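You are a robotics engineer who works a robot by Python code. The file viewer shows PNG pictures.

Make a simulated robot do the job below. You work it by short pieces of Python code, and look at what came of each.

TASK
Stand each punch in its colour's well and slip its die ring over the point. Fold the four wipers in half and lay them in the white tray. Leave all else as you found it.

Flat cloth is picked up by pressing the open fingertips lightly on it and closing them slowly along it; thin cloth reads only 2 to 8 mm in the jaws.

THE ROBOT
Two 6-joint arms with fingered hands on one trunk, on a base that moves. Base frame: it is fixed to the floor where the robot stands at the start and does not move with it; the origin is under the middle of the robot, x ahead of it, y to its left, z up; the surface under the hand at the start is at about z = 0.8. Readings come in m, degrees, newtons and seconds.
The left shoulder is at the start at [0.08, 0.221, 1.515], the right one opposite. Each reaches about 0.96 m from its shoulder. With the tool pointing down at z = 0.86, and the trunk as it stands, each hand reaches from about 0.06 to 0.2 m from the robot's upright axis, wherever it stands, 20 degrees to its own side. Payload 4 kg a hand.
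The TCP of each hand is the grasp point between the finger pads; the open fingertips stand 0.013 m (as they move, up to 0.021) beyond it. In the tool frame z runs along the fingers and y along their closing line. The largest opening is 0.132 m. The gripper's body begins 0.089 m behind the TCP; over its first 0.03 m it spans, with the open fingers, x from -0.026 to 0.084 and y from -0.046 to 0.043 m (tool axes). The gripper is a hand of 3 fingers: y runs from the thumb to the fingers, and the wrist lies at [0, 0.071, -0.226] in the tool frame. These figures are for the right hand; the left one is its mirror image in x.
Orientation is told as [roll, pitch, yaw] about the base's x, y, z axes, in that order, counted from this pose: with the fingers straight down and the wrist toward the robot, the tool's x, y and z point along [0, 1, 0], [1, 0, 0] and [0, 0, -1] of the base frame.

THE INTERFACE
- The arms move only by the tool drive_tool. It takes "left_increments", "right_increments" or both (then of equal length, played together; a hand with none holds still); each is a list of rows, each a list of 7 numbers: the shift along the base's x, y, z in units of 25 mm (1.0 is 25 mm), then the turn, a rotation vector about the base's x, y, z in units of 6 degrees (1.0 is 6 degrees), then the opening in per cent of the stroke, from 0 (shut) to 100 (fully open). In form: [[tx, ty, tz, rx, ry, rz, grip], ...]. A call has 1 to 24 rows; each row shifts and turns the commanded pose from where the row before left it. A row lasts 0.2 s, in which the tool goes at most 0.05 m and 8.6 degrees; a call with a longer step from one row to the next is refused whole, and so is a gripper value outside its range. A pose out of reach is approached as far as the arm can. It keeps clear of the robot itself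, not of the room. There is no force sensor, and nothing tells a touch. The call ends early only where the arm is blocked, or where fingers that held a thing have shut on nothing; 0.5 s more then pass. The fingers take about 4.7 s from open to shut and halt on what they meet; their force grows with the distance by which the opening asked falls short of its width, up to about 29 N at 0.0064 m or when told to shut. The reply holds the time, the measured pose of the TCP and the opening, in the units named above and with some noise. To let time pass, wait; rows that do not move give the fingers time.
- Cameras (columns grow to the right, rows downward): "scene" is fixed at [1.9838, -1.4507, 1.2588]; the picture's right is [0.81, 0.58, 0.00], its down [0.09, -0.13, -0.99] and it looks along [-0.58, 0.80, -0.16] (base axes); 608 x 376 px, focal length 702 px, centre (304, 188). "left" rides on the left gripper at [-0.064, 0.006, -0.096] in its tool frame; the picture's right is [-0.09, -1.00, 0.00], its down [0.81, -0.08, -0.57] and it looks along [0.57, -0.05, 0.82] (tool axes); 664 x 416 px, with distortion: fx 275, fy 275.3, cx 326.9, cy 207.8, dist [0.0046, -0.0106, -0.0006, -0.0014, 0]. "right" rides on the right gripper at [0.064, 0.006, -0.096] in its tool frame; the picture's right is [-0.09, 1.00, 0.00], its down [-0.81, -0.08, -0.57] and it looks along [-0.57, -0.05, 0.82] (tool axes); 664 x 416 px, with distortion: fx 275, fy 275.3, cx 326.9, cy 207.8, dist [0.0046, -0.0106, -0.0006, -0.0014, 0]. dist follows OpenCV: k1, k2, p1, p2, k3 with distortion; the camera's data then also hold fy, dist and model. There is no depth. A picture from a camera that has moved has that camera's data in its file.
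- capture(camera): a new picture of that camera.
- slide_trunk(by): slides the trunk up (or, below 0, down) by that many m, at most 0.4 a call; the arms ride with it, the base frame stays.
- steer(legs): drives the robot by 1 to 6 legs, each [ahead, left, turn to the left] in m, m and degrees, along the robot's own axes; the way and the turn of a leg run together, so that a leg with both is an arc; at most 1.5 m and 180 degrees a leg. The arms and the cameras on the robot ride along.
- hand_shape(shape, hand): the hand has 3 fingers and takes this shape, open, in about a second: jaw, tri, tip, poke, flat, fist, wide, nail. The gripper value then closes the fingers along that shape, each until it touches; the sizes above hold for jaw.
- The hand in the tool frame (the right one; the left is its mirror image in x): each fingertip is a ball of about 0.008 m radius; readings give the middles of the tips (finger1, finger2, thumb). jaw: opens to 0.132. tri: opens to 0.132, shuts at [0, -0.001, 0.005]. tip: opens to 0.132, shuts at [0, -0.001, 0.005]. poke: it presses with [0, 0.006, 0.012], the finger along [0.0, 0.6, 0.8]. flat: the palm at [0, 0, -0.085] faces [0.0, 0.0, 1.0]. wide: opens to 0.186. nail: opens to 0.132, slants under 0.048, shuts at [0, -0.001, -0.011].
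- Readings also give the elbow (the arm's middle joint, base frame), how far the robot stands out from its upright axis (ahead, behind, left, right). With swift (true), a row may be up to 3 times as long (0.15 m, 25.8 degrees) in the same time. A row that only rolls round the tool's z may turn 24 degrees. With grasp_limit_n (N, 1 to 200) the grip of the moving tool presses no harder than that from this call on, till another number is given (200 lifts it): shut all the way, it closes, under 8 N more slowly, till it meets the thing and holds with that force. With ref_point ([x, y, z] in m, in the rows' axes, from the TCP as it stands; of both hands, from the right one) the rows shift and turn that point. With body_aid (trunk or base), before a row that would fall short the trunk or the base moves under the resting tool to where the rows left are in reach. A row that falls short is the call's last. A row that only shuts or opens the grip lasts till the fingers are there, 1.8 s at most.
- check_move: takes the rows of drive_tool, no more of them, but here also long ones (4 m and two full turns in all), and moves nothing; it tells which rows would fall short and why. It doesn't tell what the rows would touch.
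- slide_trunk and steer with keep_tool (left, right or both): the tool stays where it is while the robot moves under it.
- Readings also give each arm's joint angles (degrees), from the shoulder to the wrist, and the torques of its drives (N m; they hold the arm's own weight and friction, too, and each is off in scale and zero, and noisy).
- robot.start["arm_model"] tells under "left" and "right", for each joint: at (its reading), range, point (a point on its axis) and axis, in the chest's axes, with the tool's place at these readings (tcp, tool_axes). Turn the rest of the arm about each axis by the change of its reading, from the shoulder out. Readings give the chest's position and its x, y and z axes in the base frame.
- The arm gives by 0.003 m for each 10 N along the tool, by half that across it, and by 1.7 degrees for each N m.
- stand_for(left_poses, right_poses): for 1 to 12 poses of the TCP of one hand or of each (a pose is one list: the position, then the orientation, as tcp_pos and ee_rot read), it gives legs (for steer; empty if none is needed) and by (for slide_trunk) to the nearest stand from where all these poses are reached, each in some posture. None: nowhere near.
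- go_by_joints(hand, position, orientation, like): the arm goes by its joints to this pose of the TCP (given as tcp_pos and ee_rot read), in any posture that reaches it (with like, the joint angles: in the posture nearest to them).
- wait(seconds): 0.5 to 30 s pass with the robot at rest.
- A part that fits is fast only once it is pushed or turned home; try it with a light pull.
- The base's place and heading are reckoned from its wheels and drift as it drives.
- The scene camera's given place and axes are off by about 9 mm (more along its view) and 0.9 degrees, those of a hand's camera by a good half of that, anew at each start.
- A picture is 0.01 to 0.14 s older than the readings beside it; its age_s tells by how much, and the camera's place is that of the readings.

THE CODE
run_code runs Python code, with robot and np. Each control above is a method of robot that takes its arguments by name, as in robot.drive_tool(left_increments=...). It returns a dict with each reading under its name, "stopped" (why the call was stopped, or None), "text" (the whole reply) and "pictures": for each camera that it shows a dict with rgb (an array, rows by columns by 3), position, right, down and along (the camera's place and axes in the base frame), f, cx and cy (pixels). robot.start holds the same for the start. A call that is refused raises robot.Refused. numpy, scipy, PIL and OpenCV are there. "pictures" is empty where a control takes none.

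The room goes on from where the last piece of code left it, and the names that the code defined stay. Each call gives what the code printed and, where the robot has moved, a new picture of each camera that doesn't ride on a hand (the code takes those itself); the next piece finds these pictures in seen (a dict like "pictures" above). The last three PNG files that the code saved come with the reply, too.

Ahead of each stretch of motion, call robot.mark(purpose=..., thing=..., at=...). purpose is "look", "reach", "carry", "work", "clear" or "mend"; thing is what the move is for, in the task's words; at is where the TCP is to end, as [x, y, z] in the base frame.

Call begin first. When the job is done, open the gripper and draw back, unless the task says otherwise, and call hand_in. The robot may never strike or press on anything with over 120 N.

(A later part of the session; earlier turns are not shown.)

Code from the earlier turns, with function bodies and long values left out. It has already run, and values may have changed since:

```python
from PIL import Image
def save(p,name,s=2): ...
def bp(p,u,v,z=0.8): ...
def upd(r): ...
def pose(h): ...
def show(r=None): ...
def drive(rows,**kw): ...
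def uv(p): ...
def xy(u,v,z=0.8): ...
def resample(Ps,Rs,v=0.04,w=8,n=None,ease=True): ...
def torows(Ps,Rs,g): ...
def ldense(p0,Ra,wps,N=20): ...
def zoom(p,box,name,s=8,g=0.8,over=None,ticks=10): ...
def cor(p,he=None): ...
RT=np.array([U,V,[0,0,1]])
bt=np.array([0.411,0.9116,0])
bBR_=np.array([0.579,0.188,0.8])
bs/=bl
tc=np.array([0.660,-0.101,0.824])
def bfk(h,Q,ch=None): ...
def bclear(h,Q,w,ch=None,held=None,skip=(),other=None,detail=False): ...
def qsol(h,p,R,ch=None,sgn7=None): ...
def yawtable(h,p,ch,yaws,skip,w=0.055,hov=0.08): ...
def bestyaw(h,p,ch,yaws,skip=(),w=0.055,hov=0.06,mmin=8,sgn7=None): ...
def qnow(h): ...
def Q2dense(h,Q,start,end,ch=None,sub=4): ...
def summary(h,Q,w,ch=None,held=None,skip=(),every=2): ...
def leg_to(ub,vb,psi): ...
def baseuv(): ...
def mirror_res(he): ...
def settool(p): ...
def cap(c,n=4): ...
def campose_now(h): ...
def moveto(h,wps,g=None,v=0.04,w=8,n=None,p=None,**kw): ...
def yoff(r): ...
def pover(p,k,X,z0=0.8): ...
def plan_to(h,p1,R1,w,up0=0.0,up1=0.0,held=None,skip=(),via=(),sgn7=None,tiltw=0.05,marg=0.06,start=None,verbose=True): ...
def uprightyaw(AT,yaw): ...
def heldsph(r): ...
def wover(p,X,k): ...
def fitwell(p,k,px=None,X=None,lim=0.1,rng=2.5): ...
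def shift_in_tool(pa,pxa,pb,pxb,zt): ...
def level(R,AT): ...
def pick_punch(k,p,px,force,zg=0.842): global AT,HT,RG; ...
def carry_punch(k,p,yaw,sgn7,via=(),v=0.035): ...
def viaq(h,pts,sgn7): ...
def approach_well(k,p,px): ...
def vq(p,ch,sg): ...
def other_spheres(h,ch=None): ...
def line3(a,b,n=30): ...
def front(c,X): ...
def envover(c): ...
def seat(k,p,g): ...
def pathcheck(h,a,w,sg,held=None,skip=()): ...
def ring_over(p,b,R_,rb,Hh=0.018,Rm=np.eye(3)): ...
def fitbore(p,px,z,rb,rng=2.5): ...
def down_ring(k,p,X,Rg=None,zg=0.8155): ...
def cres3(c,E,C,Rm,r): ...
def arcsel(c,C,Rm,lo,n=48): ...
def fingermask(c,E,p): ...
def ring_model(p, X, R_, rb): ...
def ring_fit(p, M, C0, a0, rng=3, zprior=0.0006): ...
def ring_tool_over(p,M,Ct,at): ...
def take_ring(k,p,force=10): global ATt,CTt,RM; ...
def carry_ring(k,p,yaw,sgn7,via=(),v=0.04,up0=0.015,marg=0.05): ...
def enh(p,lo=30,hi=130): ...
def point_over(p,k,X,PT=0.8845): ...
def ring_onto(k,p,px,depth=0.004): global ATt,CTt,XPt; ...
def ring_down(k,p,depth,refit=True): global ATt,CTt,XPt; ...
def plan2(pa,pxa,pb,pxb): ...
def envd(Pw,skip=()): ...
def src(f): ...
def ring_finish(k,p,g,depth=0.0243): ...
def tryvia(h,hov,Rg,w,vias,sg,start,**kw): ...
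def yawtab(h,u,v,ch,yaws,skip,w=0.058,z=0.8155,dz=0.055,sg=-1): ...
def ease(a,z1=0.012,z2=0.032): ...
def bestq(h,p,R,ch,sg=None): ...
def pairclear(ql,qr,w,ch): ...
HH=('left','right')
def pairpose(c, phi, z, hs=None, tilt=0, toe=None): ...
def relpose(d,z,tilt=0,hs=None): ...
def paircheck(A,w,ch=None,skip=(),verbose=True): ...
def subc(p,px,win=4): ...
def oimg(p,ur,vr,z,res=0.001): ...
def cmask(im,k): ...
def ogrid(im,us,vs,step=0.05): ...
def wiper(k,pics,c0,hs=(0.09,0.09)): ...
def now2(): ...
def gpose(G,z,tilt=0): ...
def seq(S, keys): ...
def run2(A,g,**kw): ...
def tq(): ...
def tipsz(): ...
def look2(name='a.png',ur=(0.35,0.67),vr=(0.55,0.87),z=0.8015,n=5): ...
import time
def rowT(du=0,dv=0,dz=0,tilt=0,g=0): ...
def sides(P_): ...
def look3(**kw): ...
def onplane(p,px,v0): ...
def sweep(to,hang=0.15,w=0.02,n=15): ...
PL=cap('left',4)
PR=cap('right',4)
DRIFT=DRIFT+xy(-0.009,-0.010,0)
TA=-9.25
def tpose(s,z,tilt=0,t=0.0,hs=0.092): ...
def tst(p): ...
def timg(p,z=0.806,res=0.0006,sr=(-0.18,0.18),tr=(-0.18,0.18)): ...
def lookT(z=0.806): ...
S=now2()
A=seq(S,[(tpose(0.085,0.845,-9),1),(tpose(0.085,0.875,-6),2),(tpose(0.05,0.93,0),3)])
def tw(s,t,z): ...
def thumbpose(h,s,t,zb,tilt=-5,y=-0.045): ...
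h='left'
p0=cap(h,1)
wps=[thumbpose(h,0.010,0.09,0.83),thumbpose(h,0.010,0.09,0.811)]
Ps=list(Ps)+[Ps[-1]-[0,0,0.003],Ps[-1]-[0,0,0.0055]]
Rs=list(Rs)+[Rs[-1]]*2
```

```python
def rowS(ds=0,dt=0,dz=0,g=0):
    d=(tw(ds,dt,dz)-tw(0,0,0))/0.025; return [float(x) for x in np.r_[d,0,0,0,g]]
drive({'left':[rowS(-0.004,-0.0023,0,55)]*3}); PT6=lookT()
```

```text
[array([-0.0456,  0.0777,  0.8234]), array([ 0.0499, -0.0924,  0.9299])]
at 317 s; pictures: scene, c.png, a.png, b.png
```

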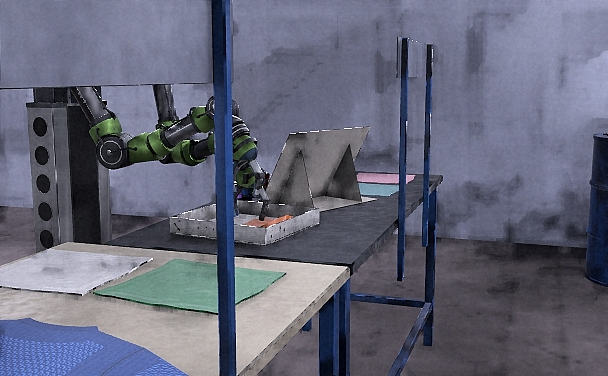

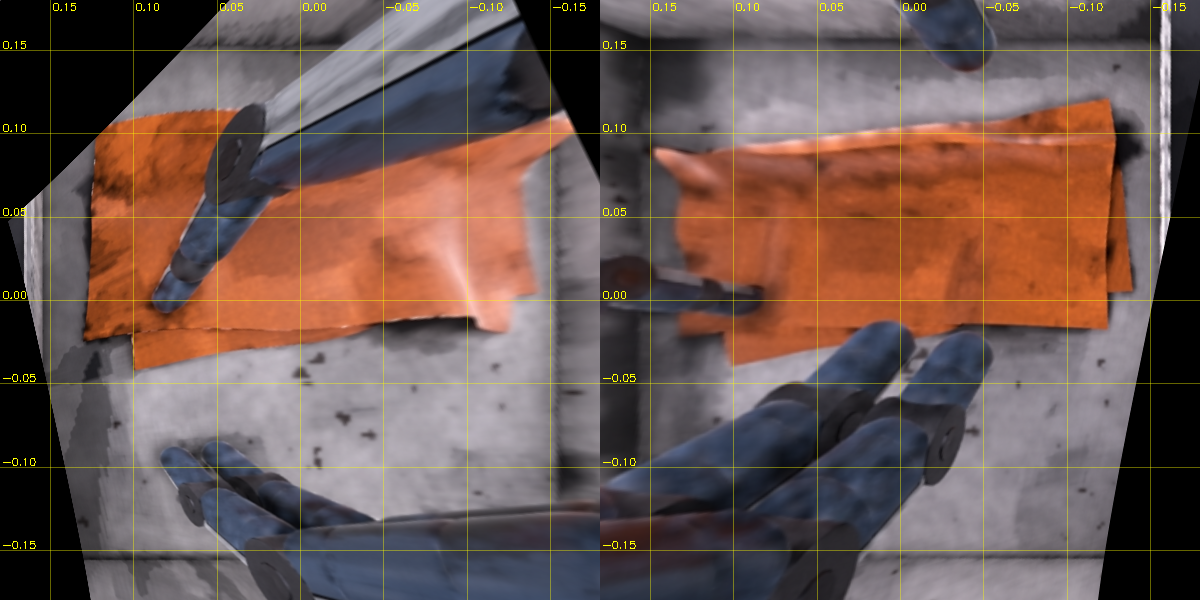

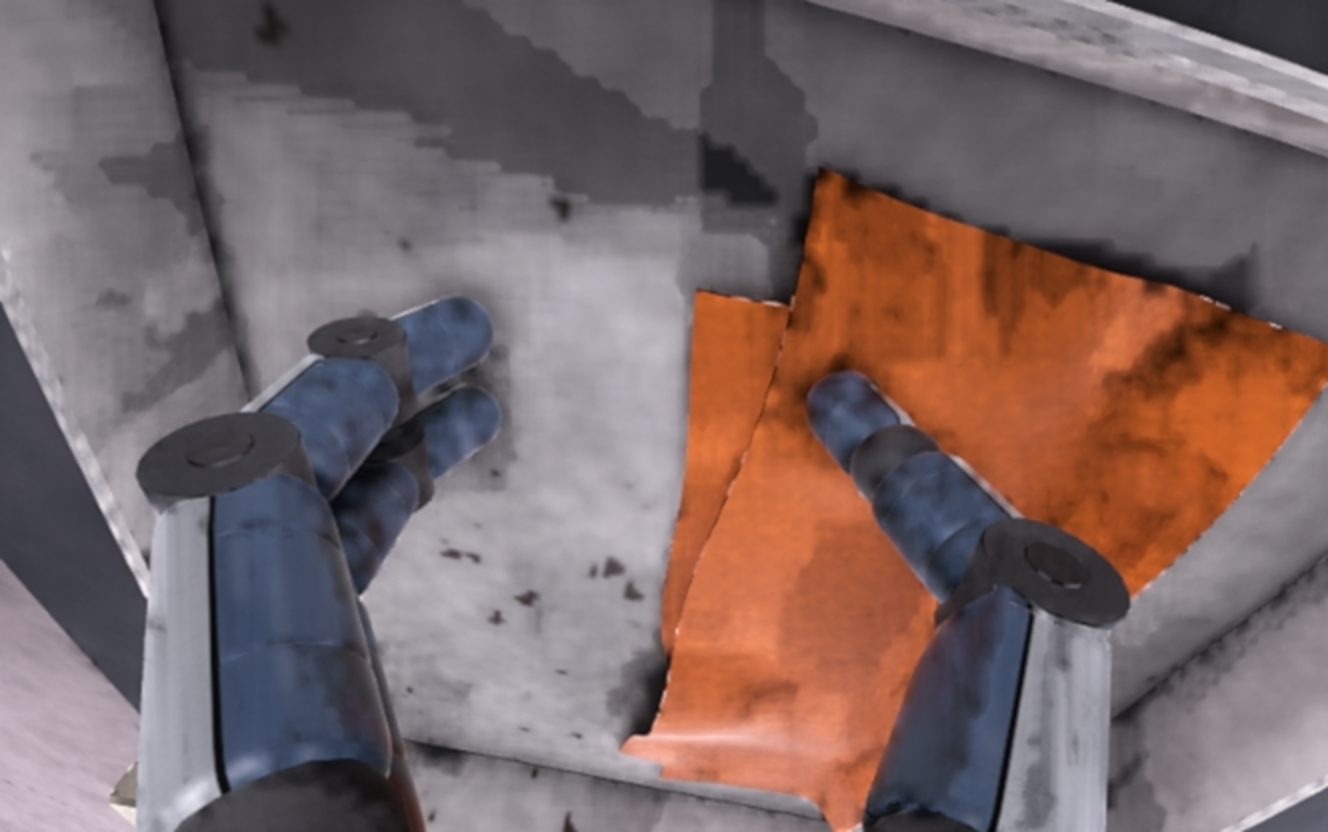

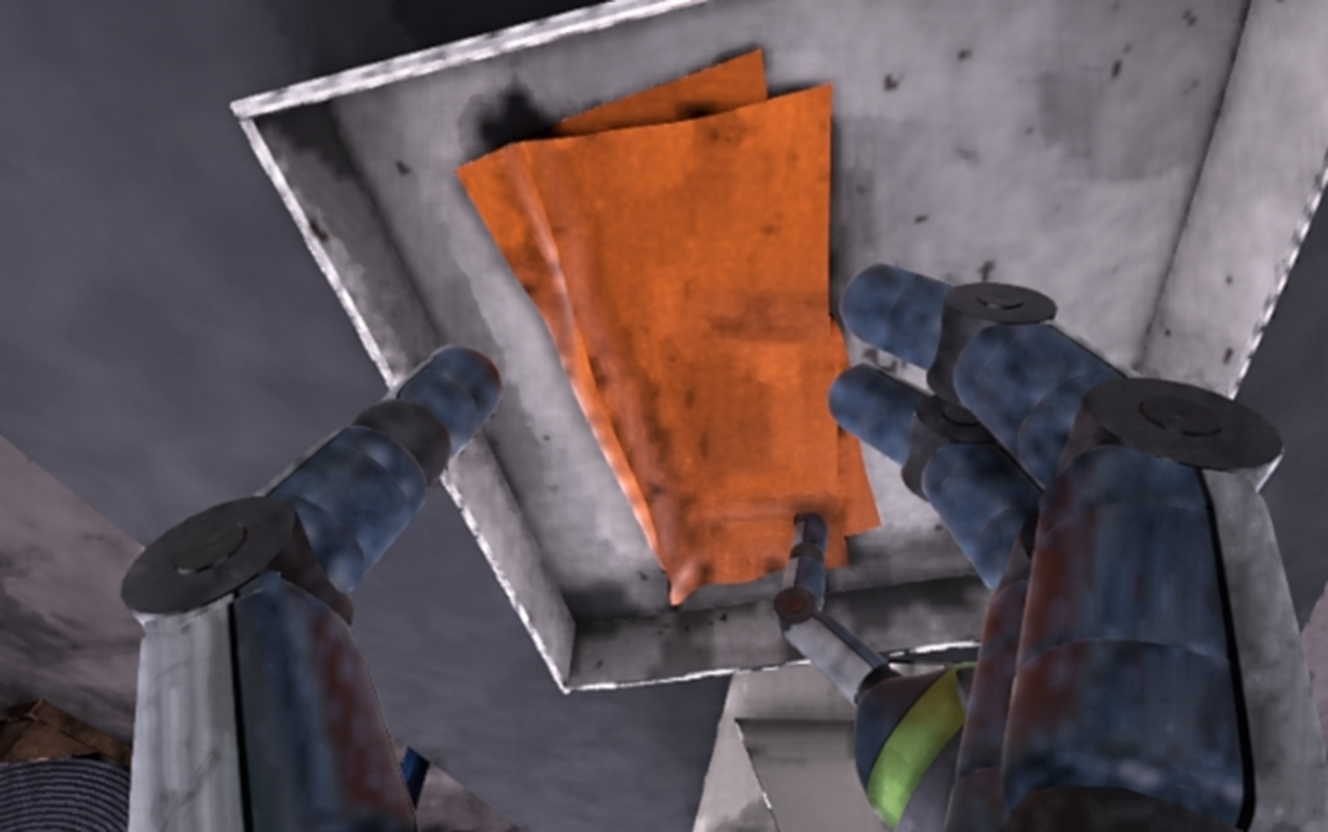

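```python
h='left'; p0=cap(h,1); T1=thumbpose(h,-0.008,0.117,0.812)
print(bclear(h,qsol(h,*thumbpose(h,-0.028,0.11,0.804),None,-1)[None],0.073,skip=['table'],detail=True))
d=tst(T1[0])-tst(p0['tcp']); print(d)
# commanded z is about 1.2 mm under the measured one
rows=[rowS(0,0,0.008,55),rowS(d[0]/2,d[1]/2,0,55),rowS(d[0]/2,d[1]/2,0,55),rowS(0,0,-0.006,55),rowS(0,0,-0.0035,55)]
drive({h:rows}); tipsz()
drive({h:[rowS(-0.004,-0.0018,0,55)]*3}); PT6=lookT()
```

```text
[(0.024, 'tray', 'fing')]
[-0.0065  0.0338  0.0055]
left tcp z 0.8229 w 0.0725 tips [[-0.012, 0.0434, 0.0052], [0.0122, 0.0446, 0.006], [0.0002, -0.0454, 0.0034]] z [0.8216 0.8207 0.8156] tq [-0.83, 10.91, -0.93, 7.09, -0.08, 0.12, 0.12]
right tcp z 0.9298 w 0.0722 tips [[0.0122, 0.0444, 0.0051], [-0.0131, 0.0443, 0.0058], [0.0, -0.0454, 0.0039]] z [0.9249 0.9241 0.9257] tq [-1.0, 17.45, -0.62, 7.79, -0.31, 0.49, 0.22]
[array([-0.0636,  0.1063,  0.8225]), array([ 0.05  , -0.0924,  0.9298])]
at 320 s; pictures: scene, c.png, a.png, b.png
```

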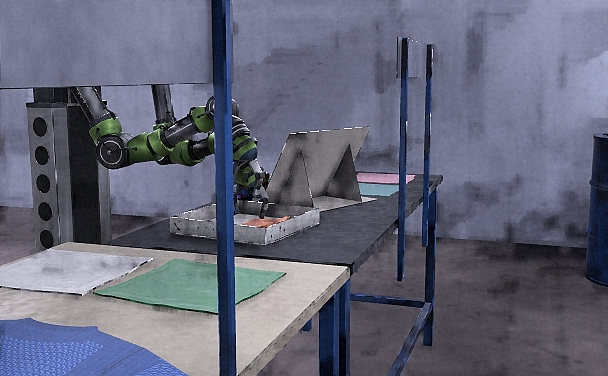

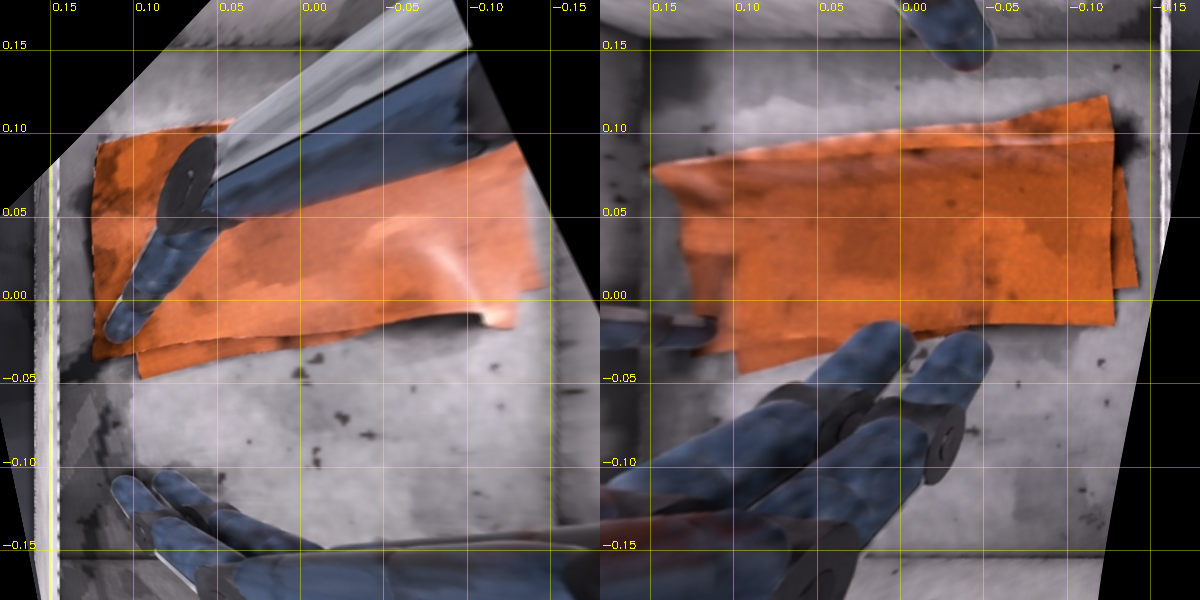

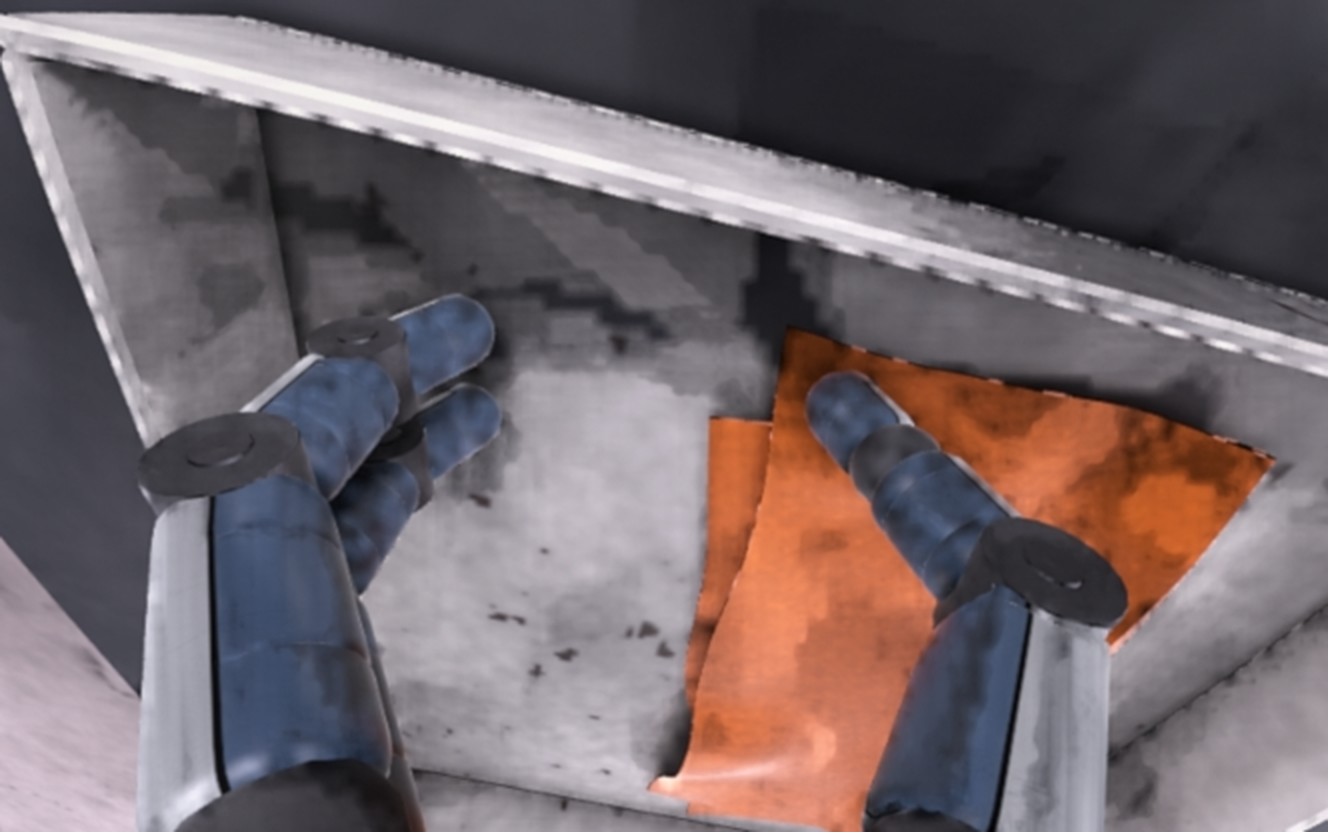

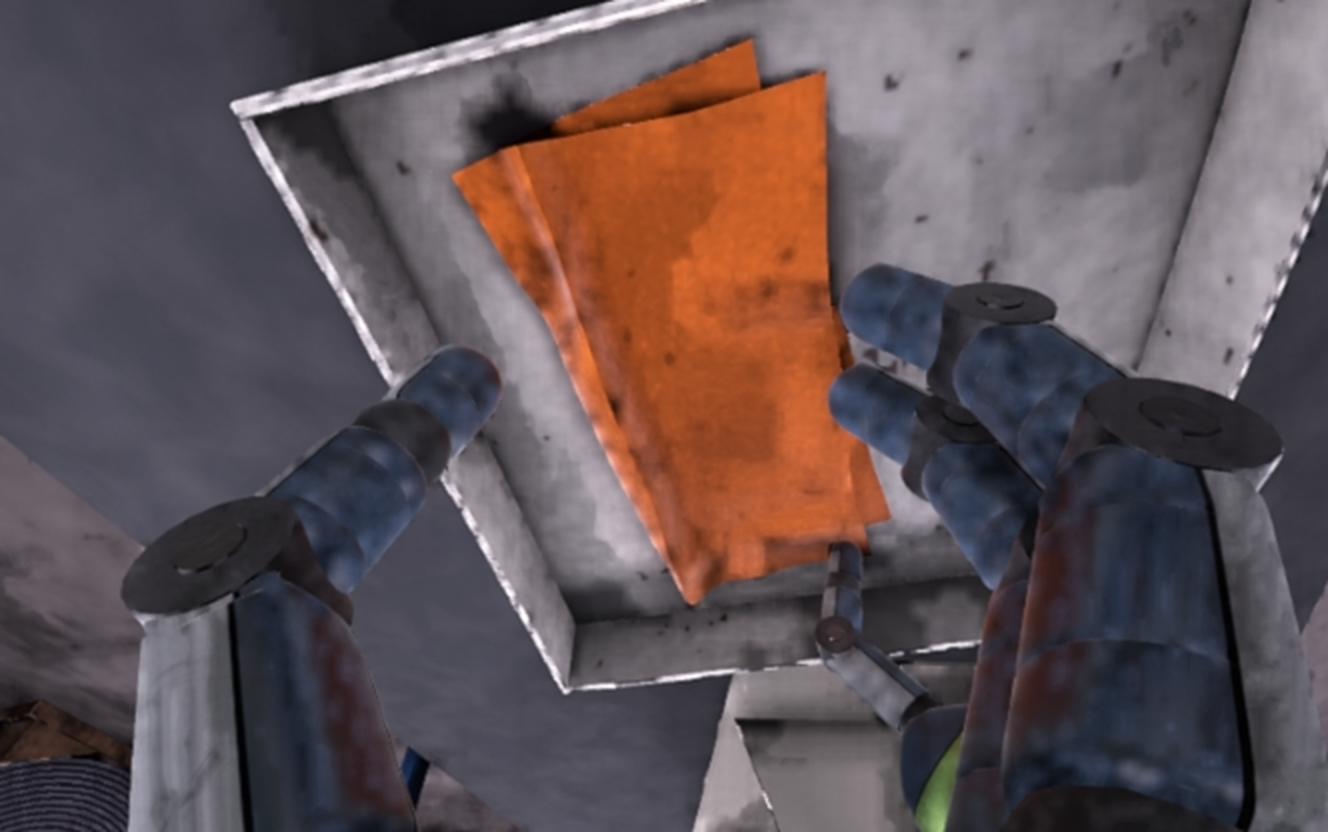

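```python
GO=62
robot.mark(purpose='clear',thing='orange wiper',at=relpose(0.455,0.96)['right'][0].tolist())
S=now2(); T=relpose(0.455,0.96,-2,hs=0.09)
mid={'left':(S['left'][0]+[0,0,0.012],S['left'][1]),'right':(S['right'][0]*0.95+T['right'][0]*0.05,S['right'][1])}
mid2={'left':(S['left'][0]*0.85+T['left'][0]*0.15+[0,0,0.055],S['left'][1]),'right':(S['right'][0]*0.45+T['right'][0]*0.55,S['right'][1])}
A=seq(S,[(mid,1),(mid2,3),(T,3)]); paircheck(A,0.08,skip=['table'])
run2(A,np.r_[55,55,[GO]*5]); print(min(sweep((0.035,1.02,0),hang=0,w=0.082)))
assert min(sweep((0.035,1.02,0),hang=0,w=0.082))[0]>0.035
robot.mark(purpose='reach',thing='white wiper',at=(xy(0.495,0.93,0.8135)+DRIFT).tolist())
upd(robot.steer(legs=[leg_to(0.035,1.02,0)])); show(); print(baseuv())
PL=cap('left',4); PR=cap('right',4); save(PL,'b.png'); save(PR,'c.png')
G=wiper('white',[PL,PR],(0.51,1.025))
```

```text
7 rows {'pair': 0.047, 'left': ((0.031, 'tray', 'fing'), 13.7, 5.8), 'right': ((0.088, 'tray', 'tip'), 12.2, 6.5)}
(0.007, 'gusset0', 'knuck')
Traceback (most recent call last):
  File "code187", line 8, in <module>
    assert min(sweep((0.035,1.02,0),hang=0,w=0.082))[0]>0.035
           ^^^^^^^^^^^^^^^^^^^^^^^^^^^^^^^^^^^^^^^^^^^^^^^^^^
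AssertionError
at 322 s; pictures: scene
```

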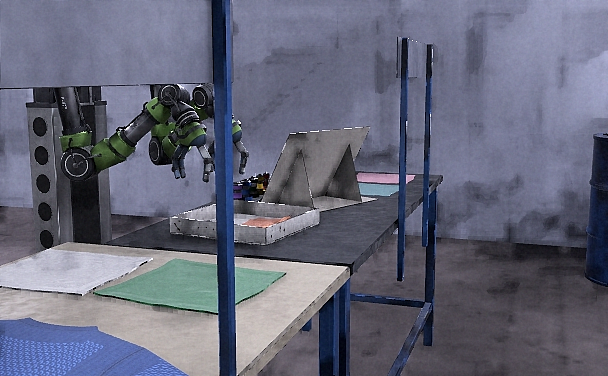

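```python
_envd2=envd
def envd(Pw,skip=()):
    D=_envd2(Pw,skip); P_=(Pw-DRIFT)@RT.T; n_=np.cross(bt,bs); n_=n_*np.sign(n_[2]); front=(P_-bBR_)@n_
    for k in ('gusset0','gusset1'):
        if k in D: D[k]=np.maximum(D[k],front)
    return D
sw=sweep((0.035,1.02,0),hang=0,w=0.082,n=30); print(sw)
assert min(sw)[0]>0.035
robot.mark(purpose='reach',thing='white wiper',at=(xy(0.495,0.93,0.8135)+DRIFT).tolist())
upd(robot.steer(legs=[leg_to(0.035,1.02,0)])); show(); print(baseuv())
PL=cap('left',4); PR=cap('right',4); save(PL,'b.png'); save(PR,'c.png')
G=wiper('white',[PL,PR],(0.51,1.025))
```

```text
[(0.103, 'tray', 'tip'), (0.099, 'tray', 'tip'), (0.072, 'board', 'knuck'), (0.051, 'board', 'tip'), (0.044, 'board', 'tip'), (0.056, 'board', 'tip'), (0.065, 'p_blue', 'tip'), (0.065, 'p_blue', 'tip'), (0.065, 'p_blue', 'tip'), (0.064, 'board', 'tip'), (0.066, 'p_purple', 'tip'), (0.065, 'p_blue', 'tip'), (0.065, 'p_blue', 'tip'), (0.066, 'p_green', 'tip'), (0.066, 'p_green', 'tip'), (0.067, 'p_yellow', 'tip'), (0.067, 'p_red', 'tip'), (0.066, 'p_red', 'tip'), (0.07, 'p_red', 'tip'), (0.088, 'p_red', 'tip'), (0.114, 'p_red', 'tip'), (0.145, 'p_red', 'tip'), (0.146, 'table', 'tip'), (0.146, 'table', 'tip'), (0.146, 'table', 'tip'), (0.146, 'table', 'tip'), (0.146, 'table', 'tip'), (0.146, 'table', 'tip'), (0.146, 'table', 'tip'), (0.146, 'table', 'tip')]
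t 327.3 stopped None base [-0.2733, 0.9909, 16.2] chest z 1.3648
  left [0.1369, 1.2062, 0.9587] [-0.4, -2.5, -156.6] w 0.0828 q [-24.1, 3.2, 0.0, 127.7, -18.7, -97.3, -157.1]
  right [0.1873, 1.0331, 0.9597] [0.2, -1.6, -170.4] w 0.0817 q [-24.3, 2.6, 0.0, 128.5, -19.1, -96.6, -157.0]
(array([0.0345, 1.0341]), -0.7)
left near 0.396 far 0.653 len 0.257 pinch [0.5245 1.1205]
right near 0.381 far 0.64 len 0.259 pinch [0.5105 0.9405]
sides 1.163 0.898 area 0.065113
at 327 s; pictures: scene, b.png, c.png, a.png
```

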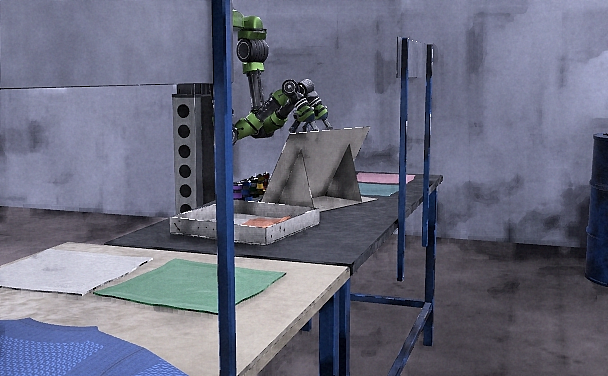

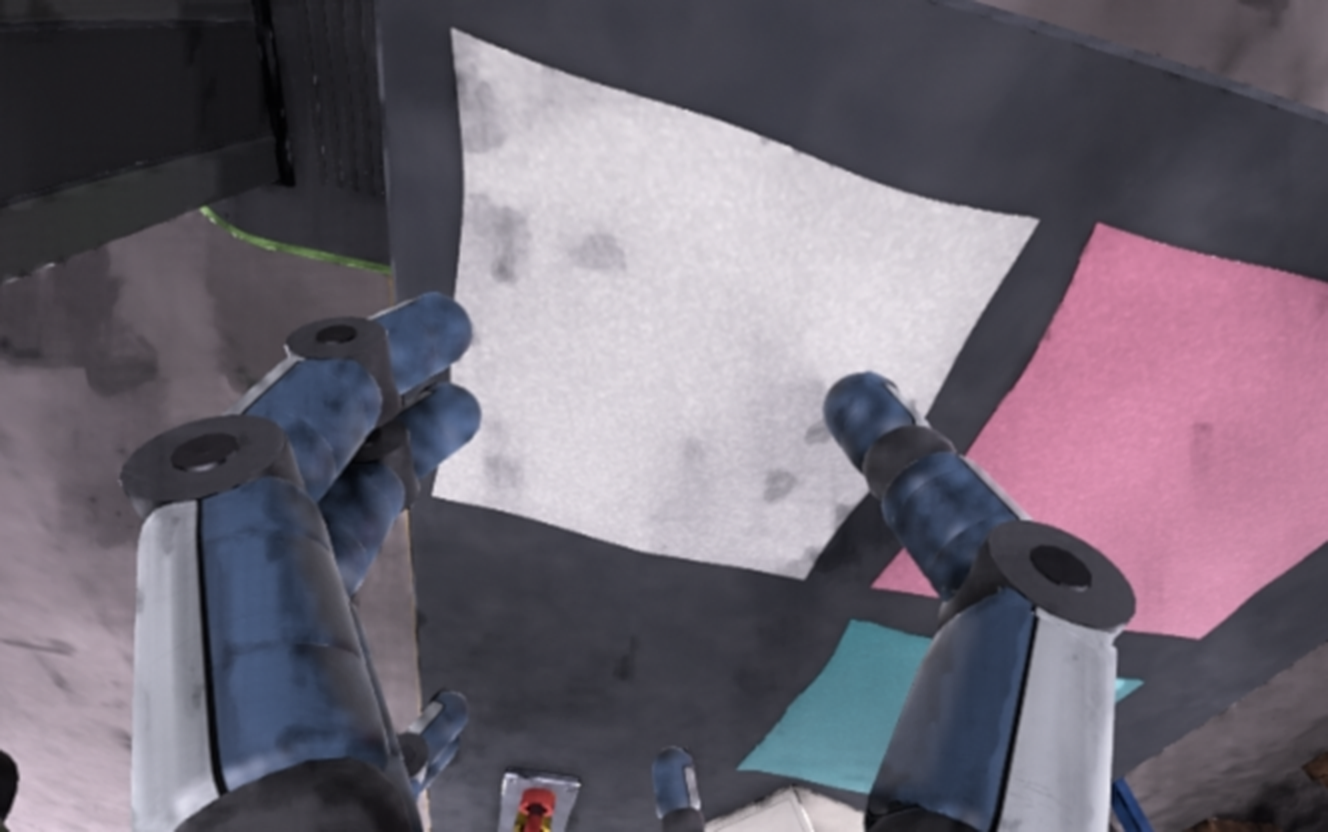

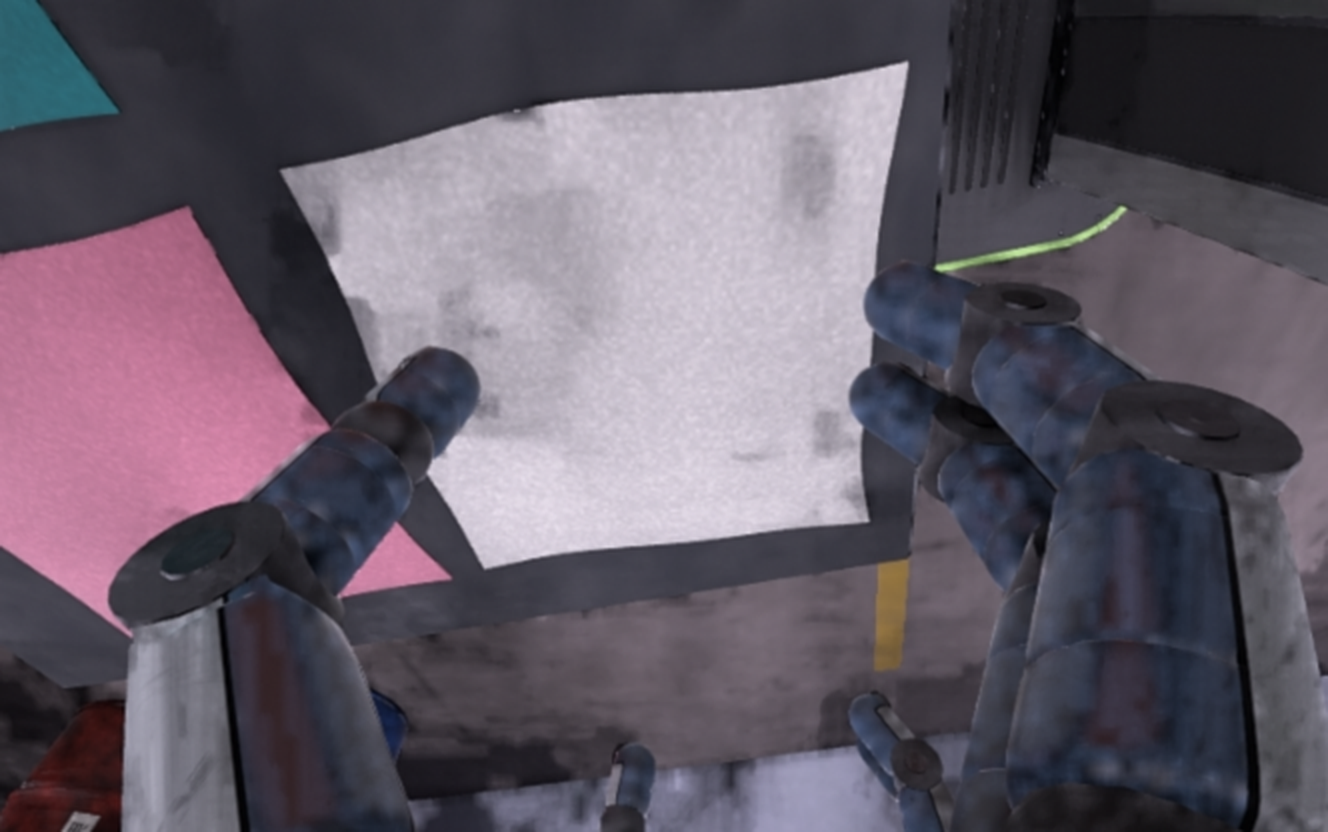

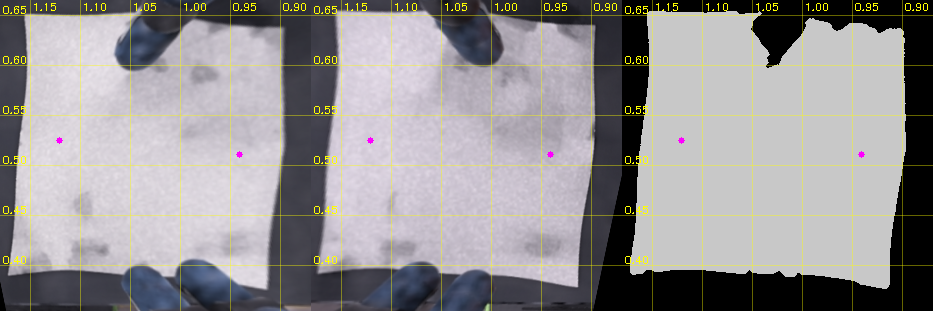

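```python
def corners(PL,PR,pl,pr,z=0.8015,refine=True):
    C={}
    for p_,d in((PL,pl),(PR,pr)):
        for k,px in d.items():
            q=subc(p_,px,3) if refine else np.array(px,float)
            if np.linalg.norm(q-px)>2.5: q=np.array(px,float)
            C[k]=uv(bp(cor(p_),*q,z)-DRIFT)[:2]
    print({k:v.round(4).tolist() for k,v in C.items()},'sides',[np.linalg.norm(C[a]-C[b]).round(4) for a,b in (('NL','FL'),('NR','FR'),('NL','NR'),('FL','FR'))]); return C
def midG(C,off,hs=(0.09,0.09)):
    L_=(C['NL']+C['FL'])/2; R_=(C['NR']+C['FR'])/2; e=(L_-R_)/np.linalg.norm(L_-R_); n_=np.array([e[1],-e[0]]); c=(L_+R_)/2+off*n_
    return {'left':c+hs[0]*e,'right':c-hs[1]*e}
C=corners(PL,PR,{'NL':(226,14),'FL':(519.5,109.5)},{'NR':(453.5,31),'FR':(140,85)})
G=midG(C,-0.0145); print(G)
def land(G,tilt=-2,zc=0.8137,g=None):
    S=now2(); z0=S['right'][0][2]
    A=seq(S,[(gpose(G,0.85,tilt),4),(gpose(G,0.829,tilt),1),(gpose(G,0.820,tilt),1),(gpose(G,0.8165,tilt),1),(gpose(G,zc,tilt),1)])
    for h in HH: A[h][0][1]=S[h][0]+(A[h][0][1]-S[h][0])*0.7
    paircheck(A,0.083,skip=['table']); run2(A,GO if g is None else g); tipsz(); print('commanded',zc)
land(G)
```

```text
{'NL': [0.39, 1.1726], 'FL': [0.6514, 1.1556], 'NR': [0.3784, 0.9135], 'FR': [0.6403, 0.8962]} sides [np.float64(0.2619), np.float64(0.2624), np.float64(0.2593), np.float64(0.2597)]
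{'left': array([0.5045, 1.125 ]), 'right': array([0.4966, 0.9452])}
8 rows {'pair': 0.048, 'left': ((0.127, 'column', 'elbow'), 14.6, 6.4), 'right': ((0.128, 'column', 'elbow'), 14.9, 5.8)}
left tcp z 0.8154 w 0.0828 tips [[-0.0123, 0.0491, 0.005], [0.0125, 0.0493, 0.0061], [0.0005, -0.0495, 0.0044]] z [0.8119 0.8107 0.8095] tq [-0.38, 8.07, -0.28, 7.26, -0.3, 0.14, 0.12]
right tcp z 0.8153 w 0.0814 tips [[0.0126, 0.0488, 0.0054], [-0.0122, 0.0481, 0.0057], [0.0001, -0.0502, 0.0041]] z [0.8114 0.8109 0.8097] tq [-0.99, 6.12, -0.6, 5.77, -0.03, 0.05, 0.21]
commanded 0.8137
at 329 s; pictures: scene
```

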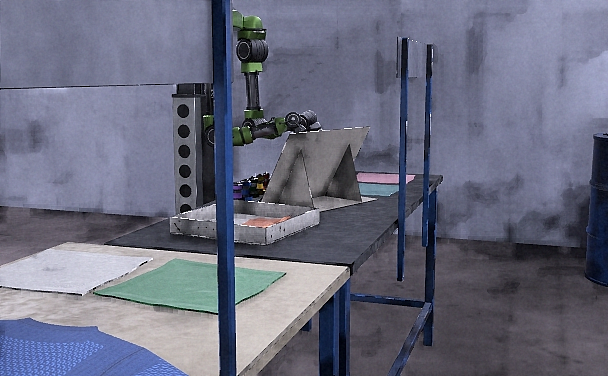

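```python
def stroke(thing):
    robot.mark(purpose='work',thing=thing,at=pose('right')[0].tolist())
    rows=[rowT(dz=-0.0004,g=0)]+[rowT(dz=-0.00025,g=0)]*4+[rowT(g=0)]*2
    drive({h:list(rows) for h in HH},grasp_limit_n=20); time.sleep(0.5); tipsz()
stroke('white wiper')
P5=look3(vr=(0.87,1.19))
```

```text
left tcp z 0.8156 w 0.0092 tips [[-0.0122, -0.0078, 0.0013], [0.0117, -0.0087, 0.0014], [-0.0002, -0.02, 0.0]] z [0.8141 0.8139 0.815 ] tq [0.71, 7.18, -0.17, 6.48, -0.69, 0.27, -0.05]
right tcp z 0.814 w 0.0099 tips [[0.0116, -0.01, 0.0005], [-0.0121, -0.0084, 0.0012], [0.0004, -0.0221, 0.0019]] z [0.8132 0.8124 0.8113] tq [-0.14, 7.18, -0.41, 6.85, -1.0, -0.14, 0.0]
left [0.504  1.1254 0.8154] [-0.0297 -0.0084 -0.9995]
right [0.4956 0.9465 0.8143] [-0.0352 -0.0087 -0.9993]
at 335 s; pictures: scene, a.png, b.png, d.png
```

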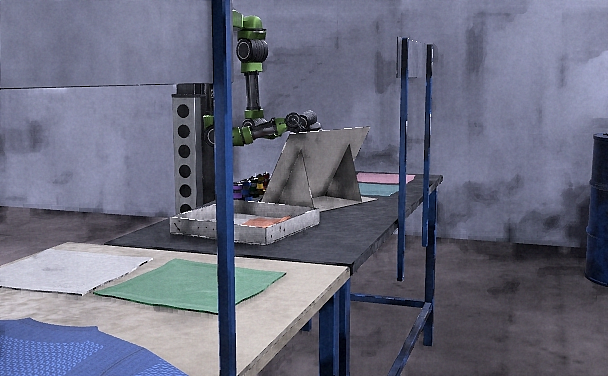

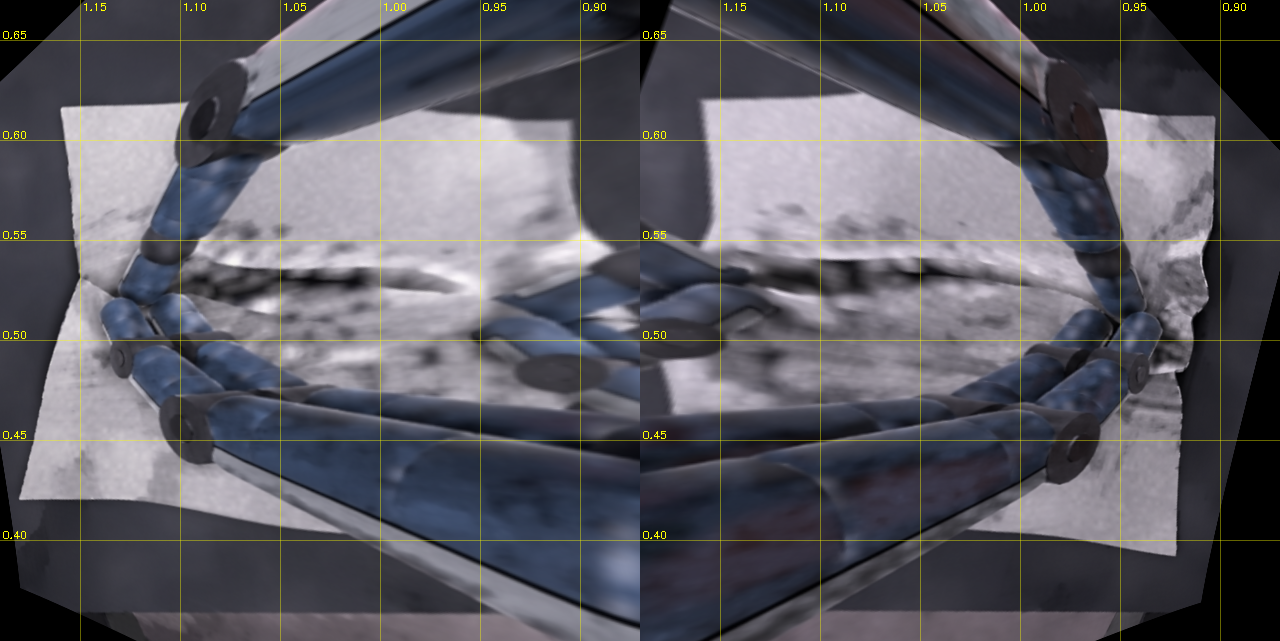

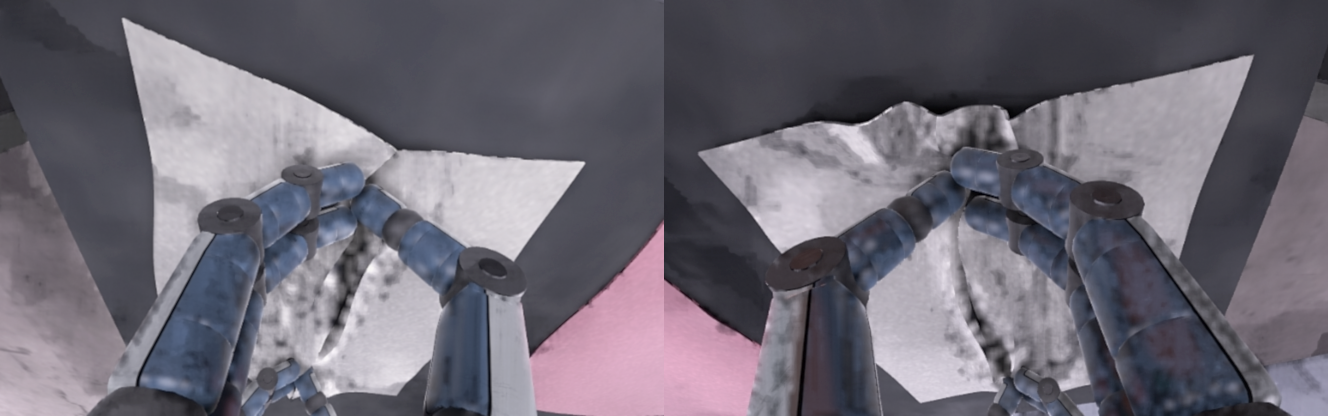

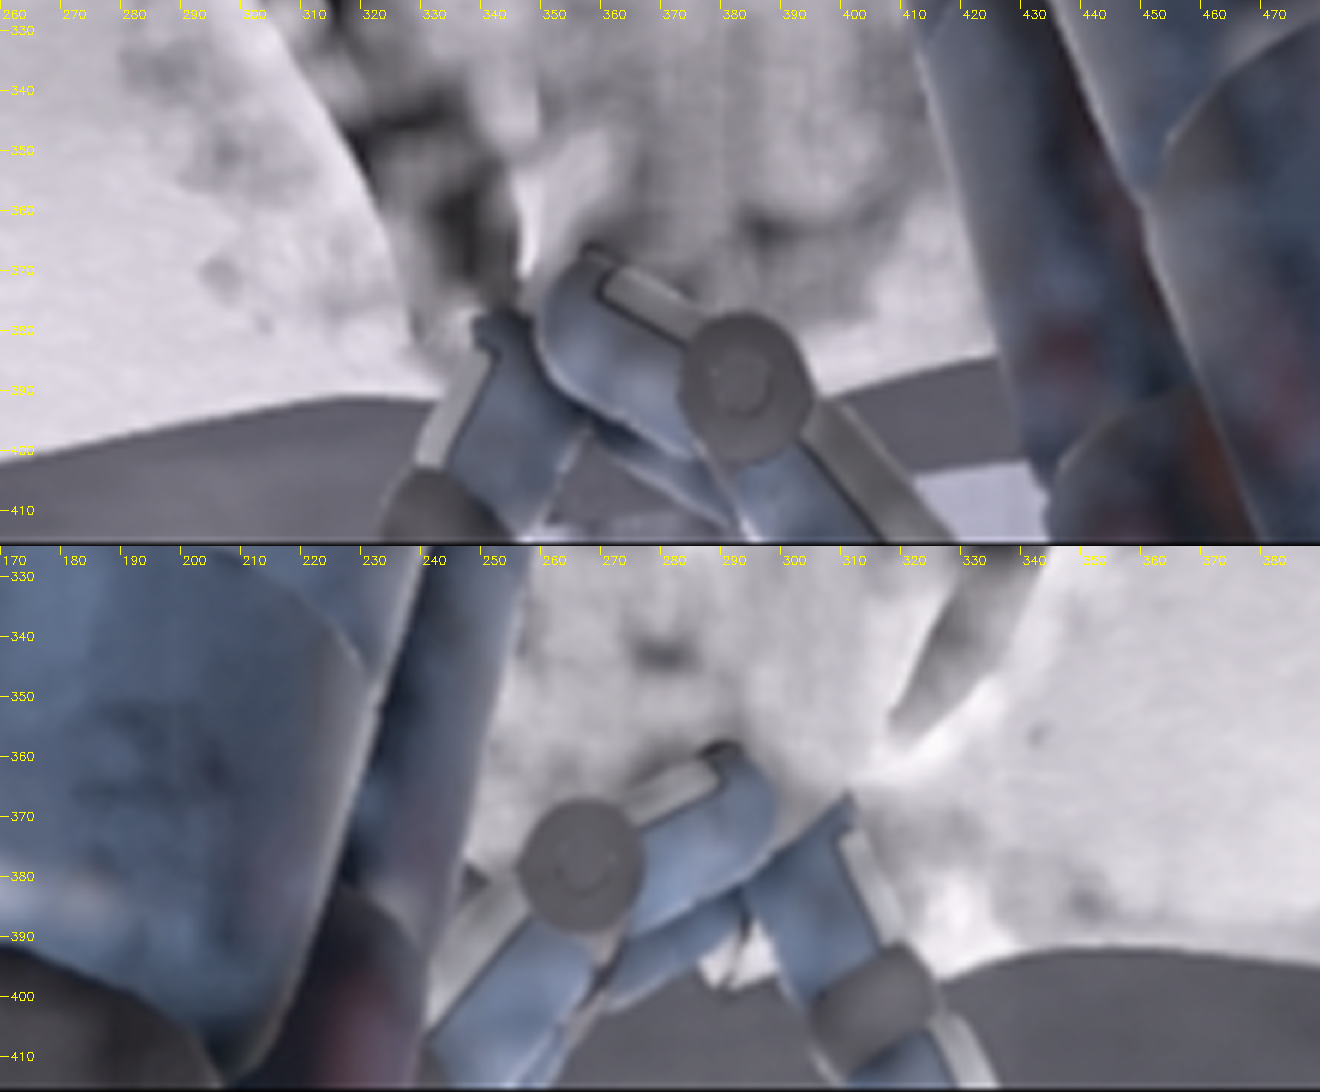

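```python
P5=[cap(h,8) for h in HH]
a_=zoom(P5[0],(290,120,450,290),None,5,g=1.3); b_=zoom(P5[1],(200,85,380,255),None,5,g=1.3)
Image.fromarray(np.hstack([a_,b_])).save('a.png')
```

```text
at 335 s; pictures: a.png
```

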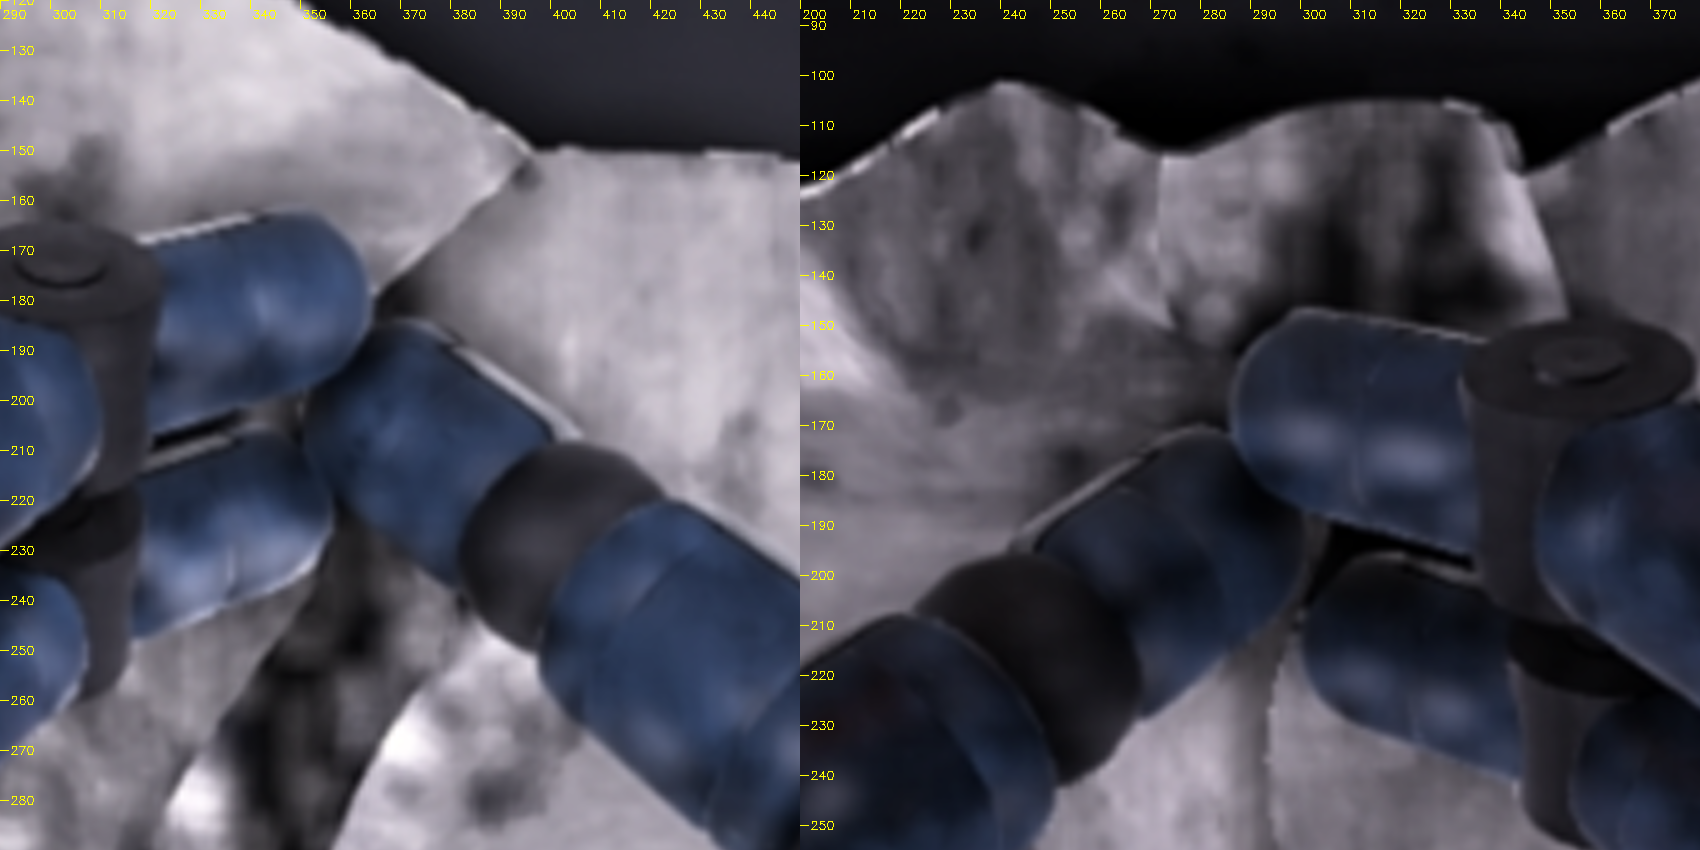

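```python
rows=[rowT(dz=z,g=0) for z in (0.004,0.005,0.006,0.007)]
drive({h:list(rows) for h in HH}); time.sleep(0.5); tipsz()
P5=look2(vr=(0.87,1.19))
```

```text
left tcp z 0.8351 w 0.008 tips [[-0.0115, -0.0081, 0.0026], [0.0117, -0.0087, 0.0014], [0.0007, -0.0187, 0.0009]] z [0.8323 0.8334 0.8336] tq [0.5, 9.32, -0.58, 9.02, -0.64, 0.18, -0.12]
right tcp z 0.8345 w 0.008 tips [[0.0123, -0.0124, -0.0011], [-0.0123, -0.0066, 0.0005], [0.0005, -0.0198, 0.0022]] z [0.8352 0.8337 0.8316] tq [-0.65, 8.81, -0.24, 7.73, -0.81, -0.04, 0.11]
at 336 s; pictures: scene, c.png, a.png, b.png
```

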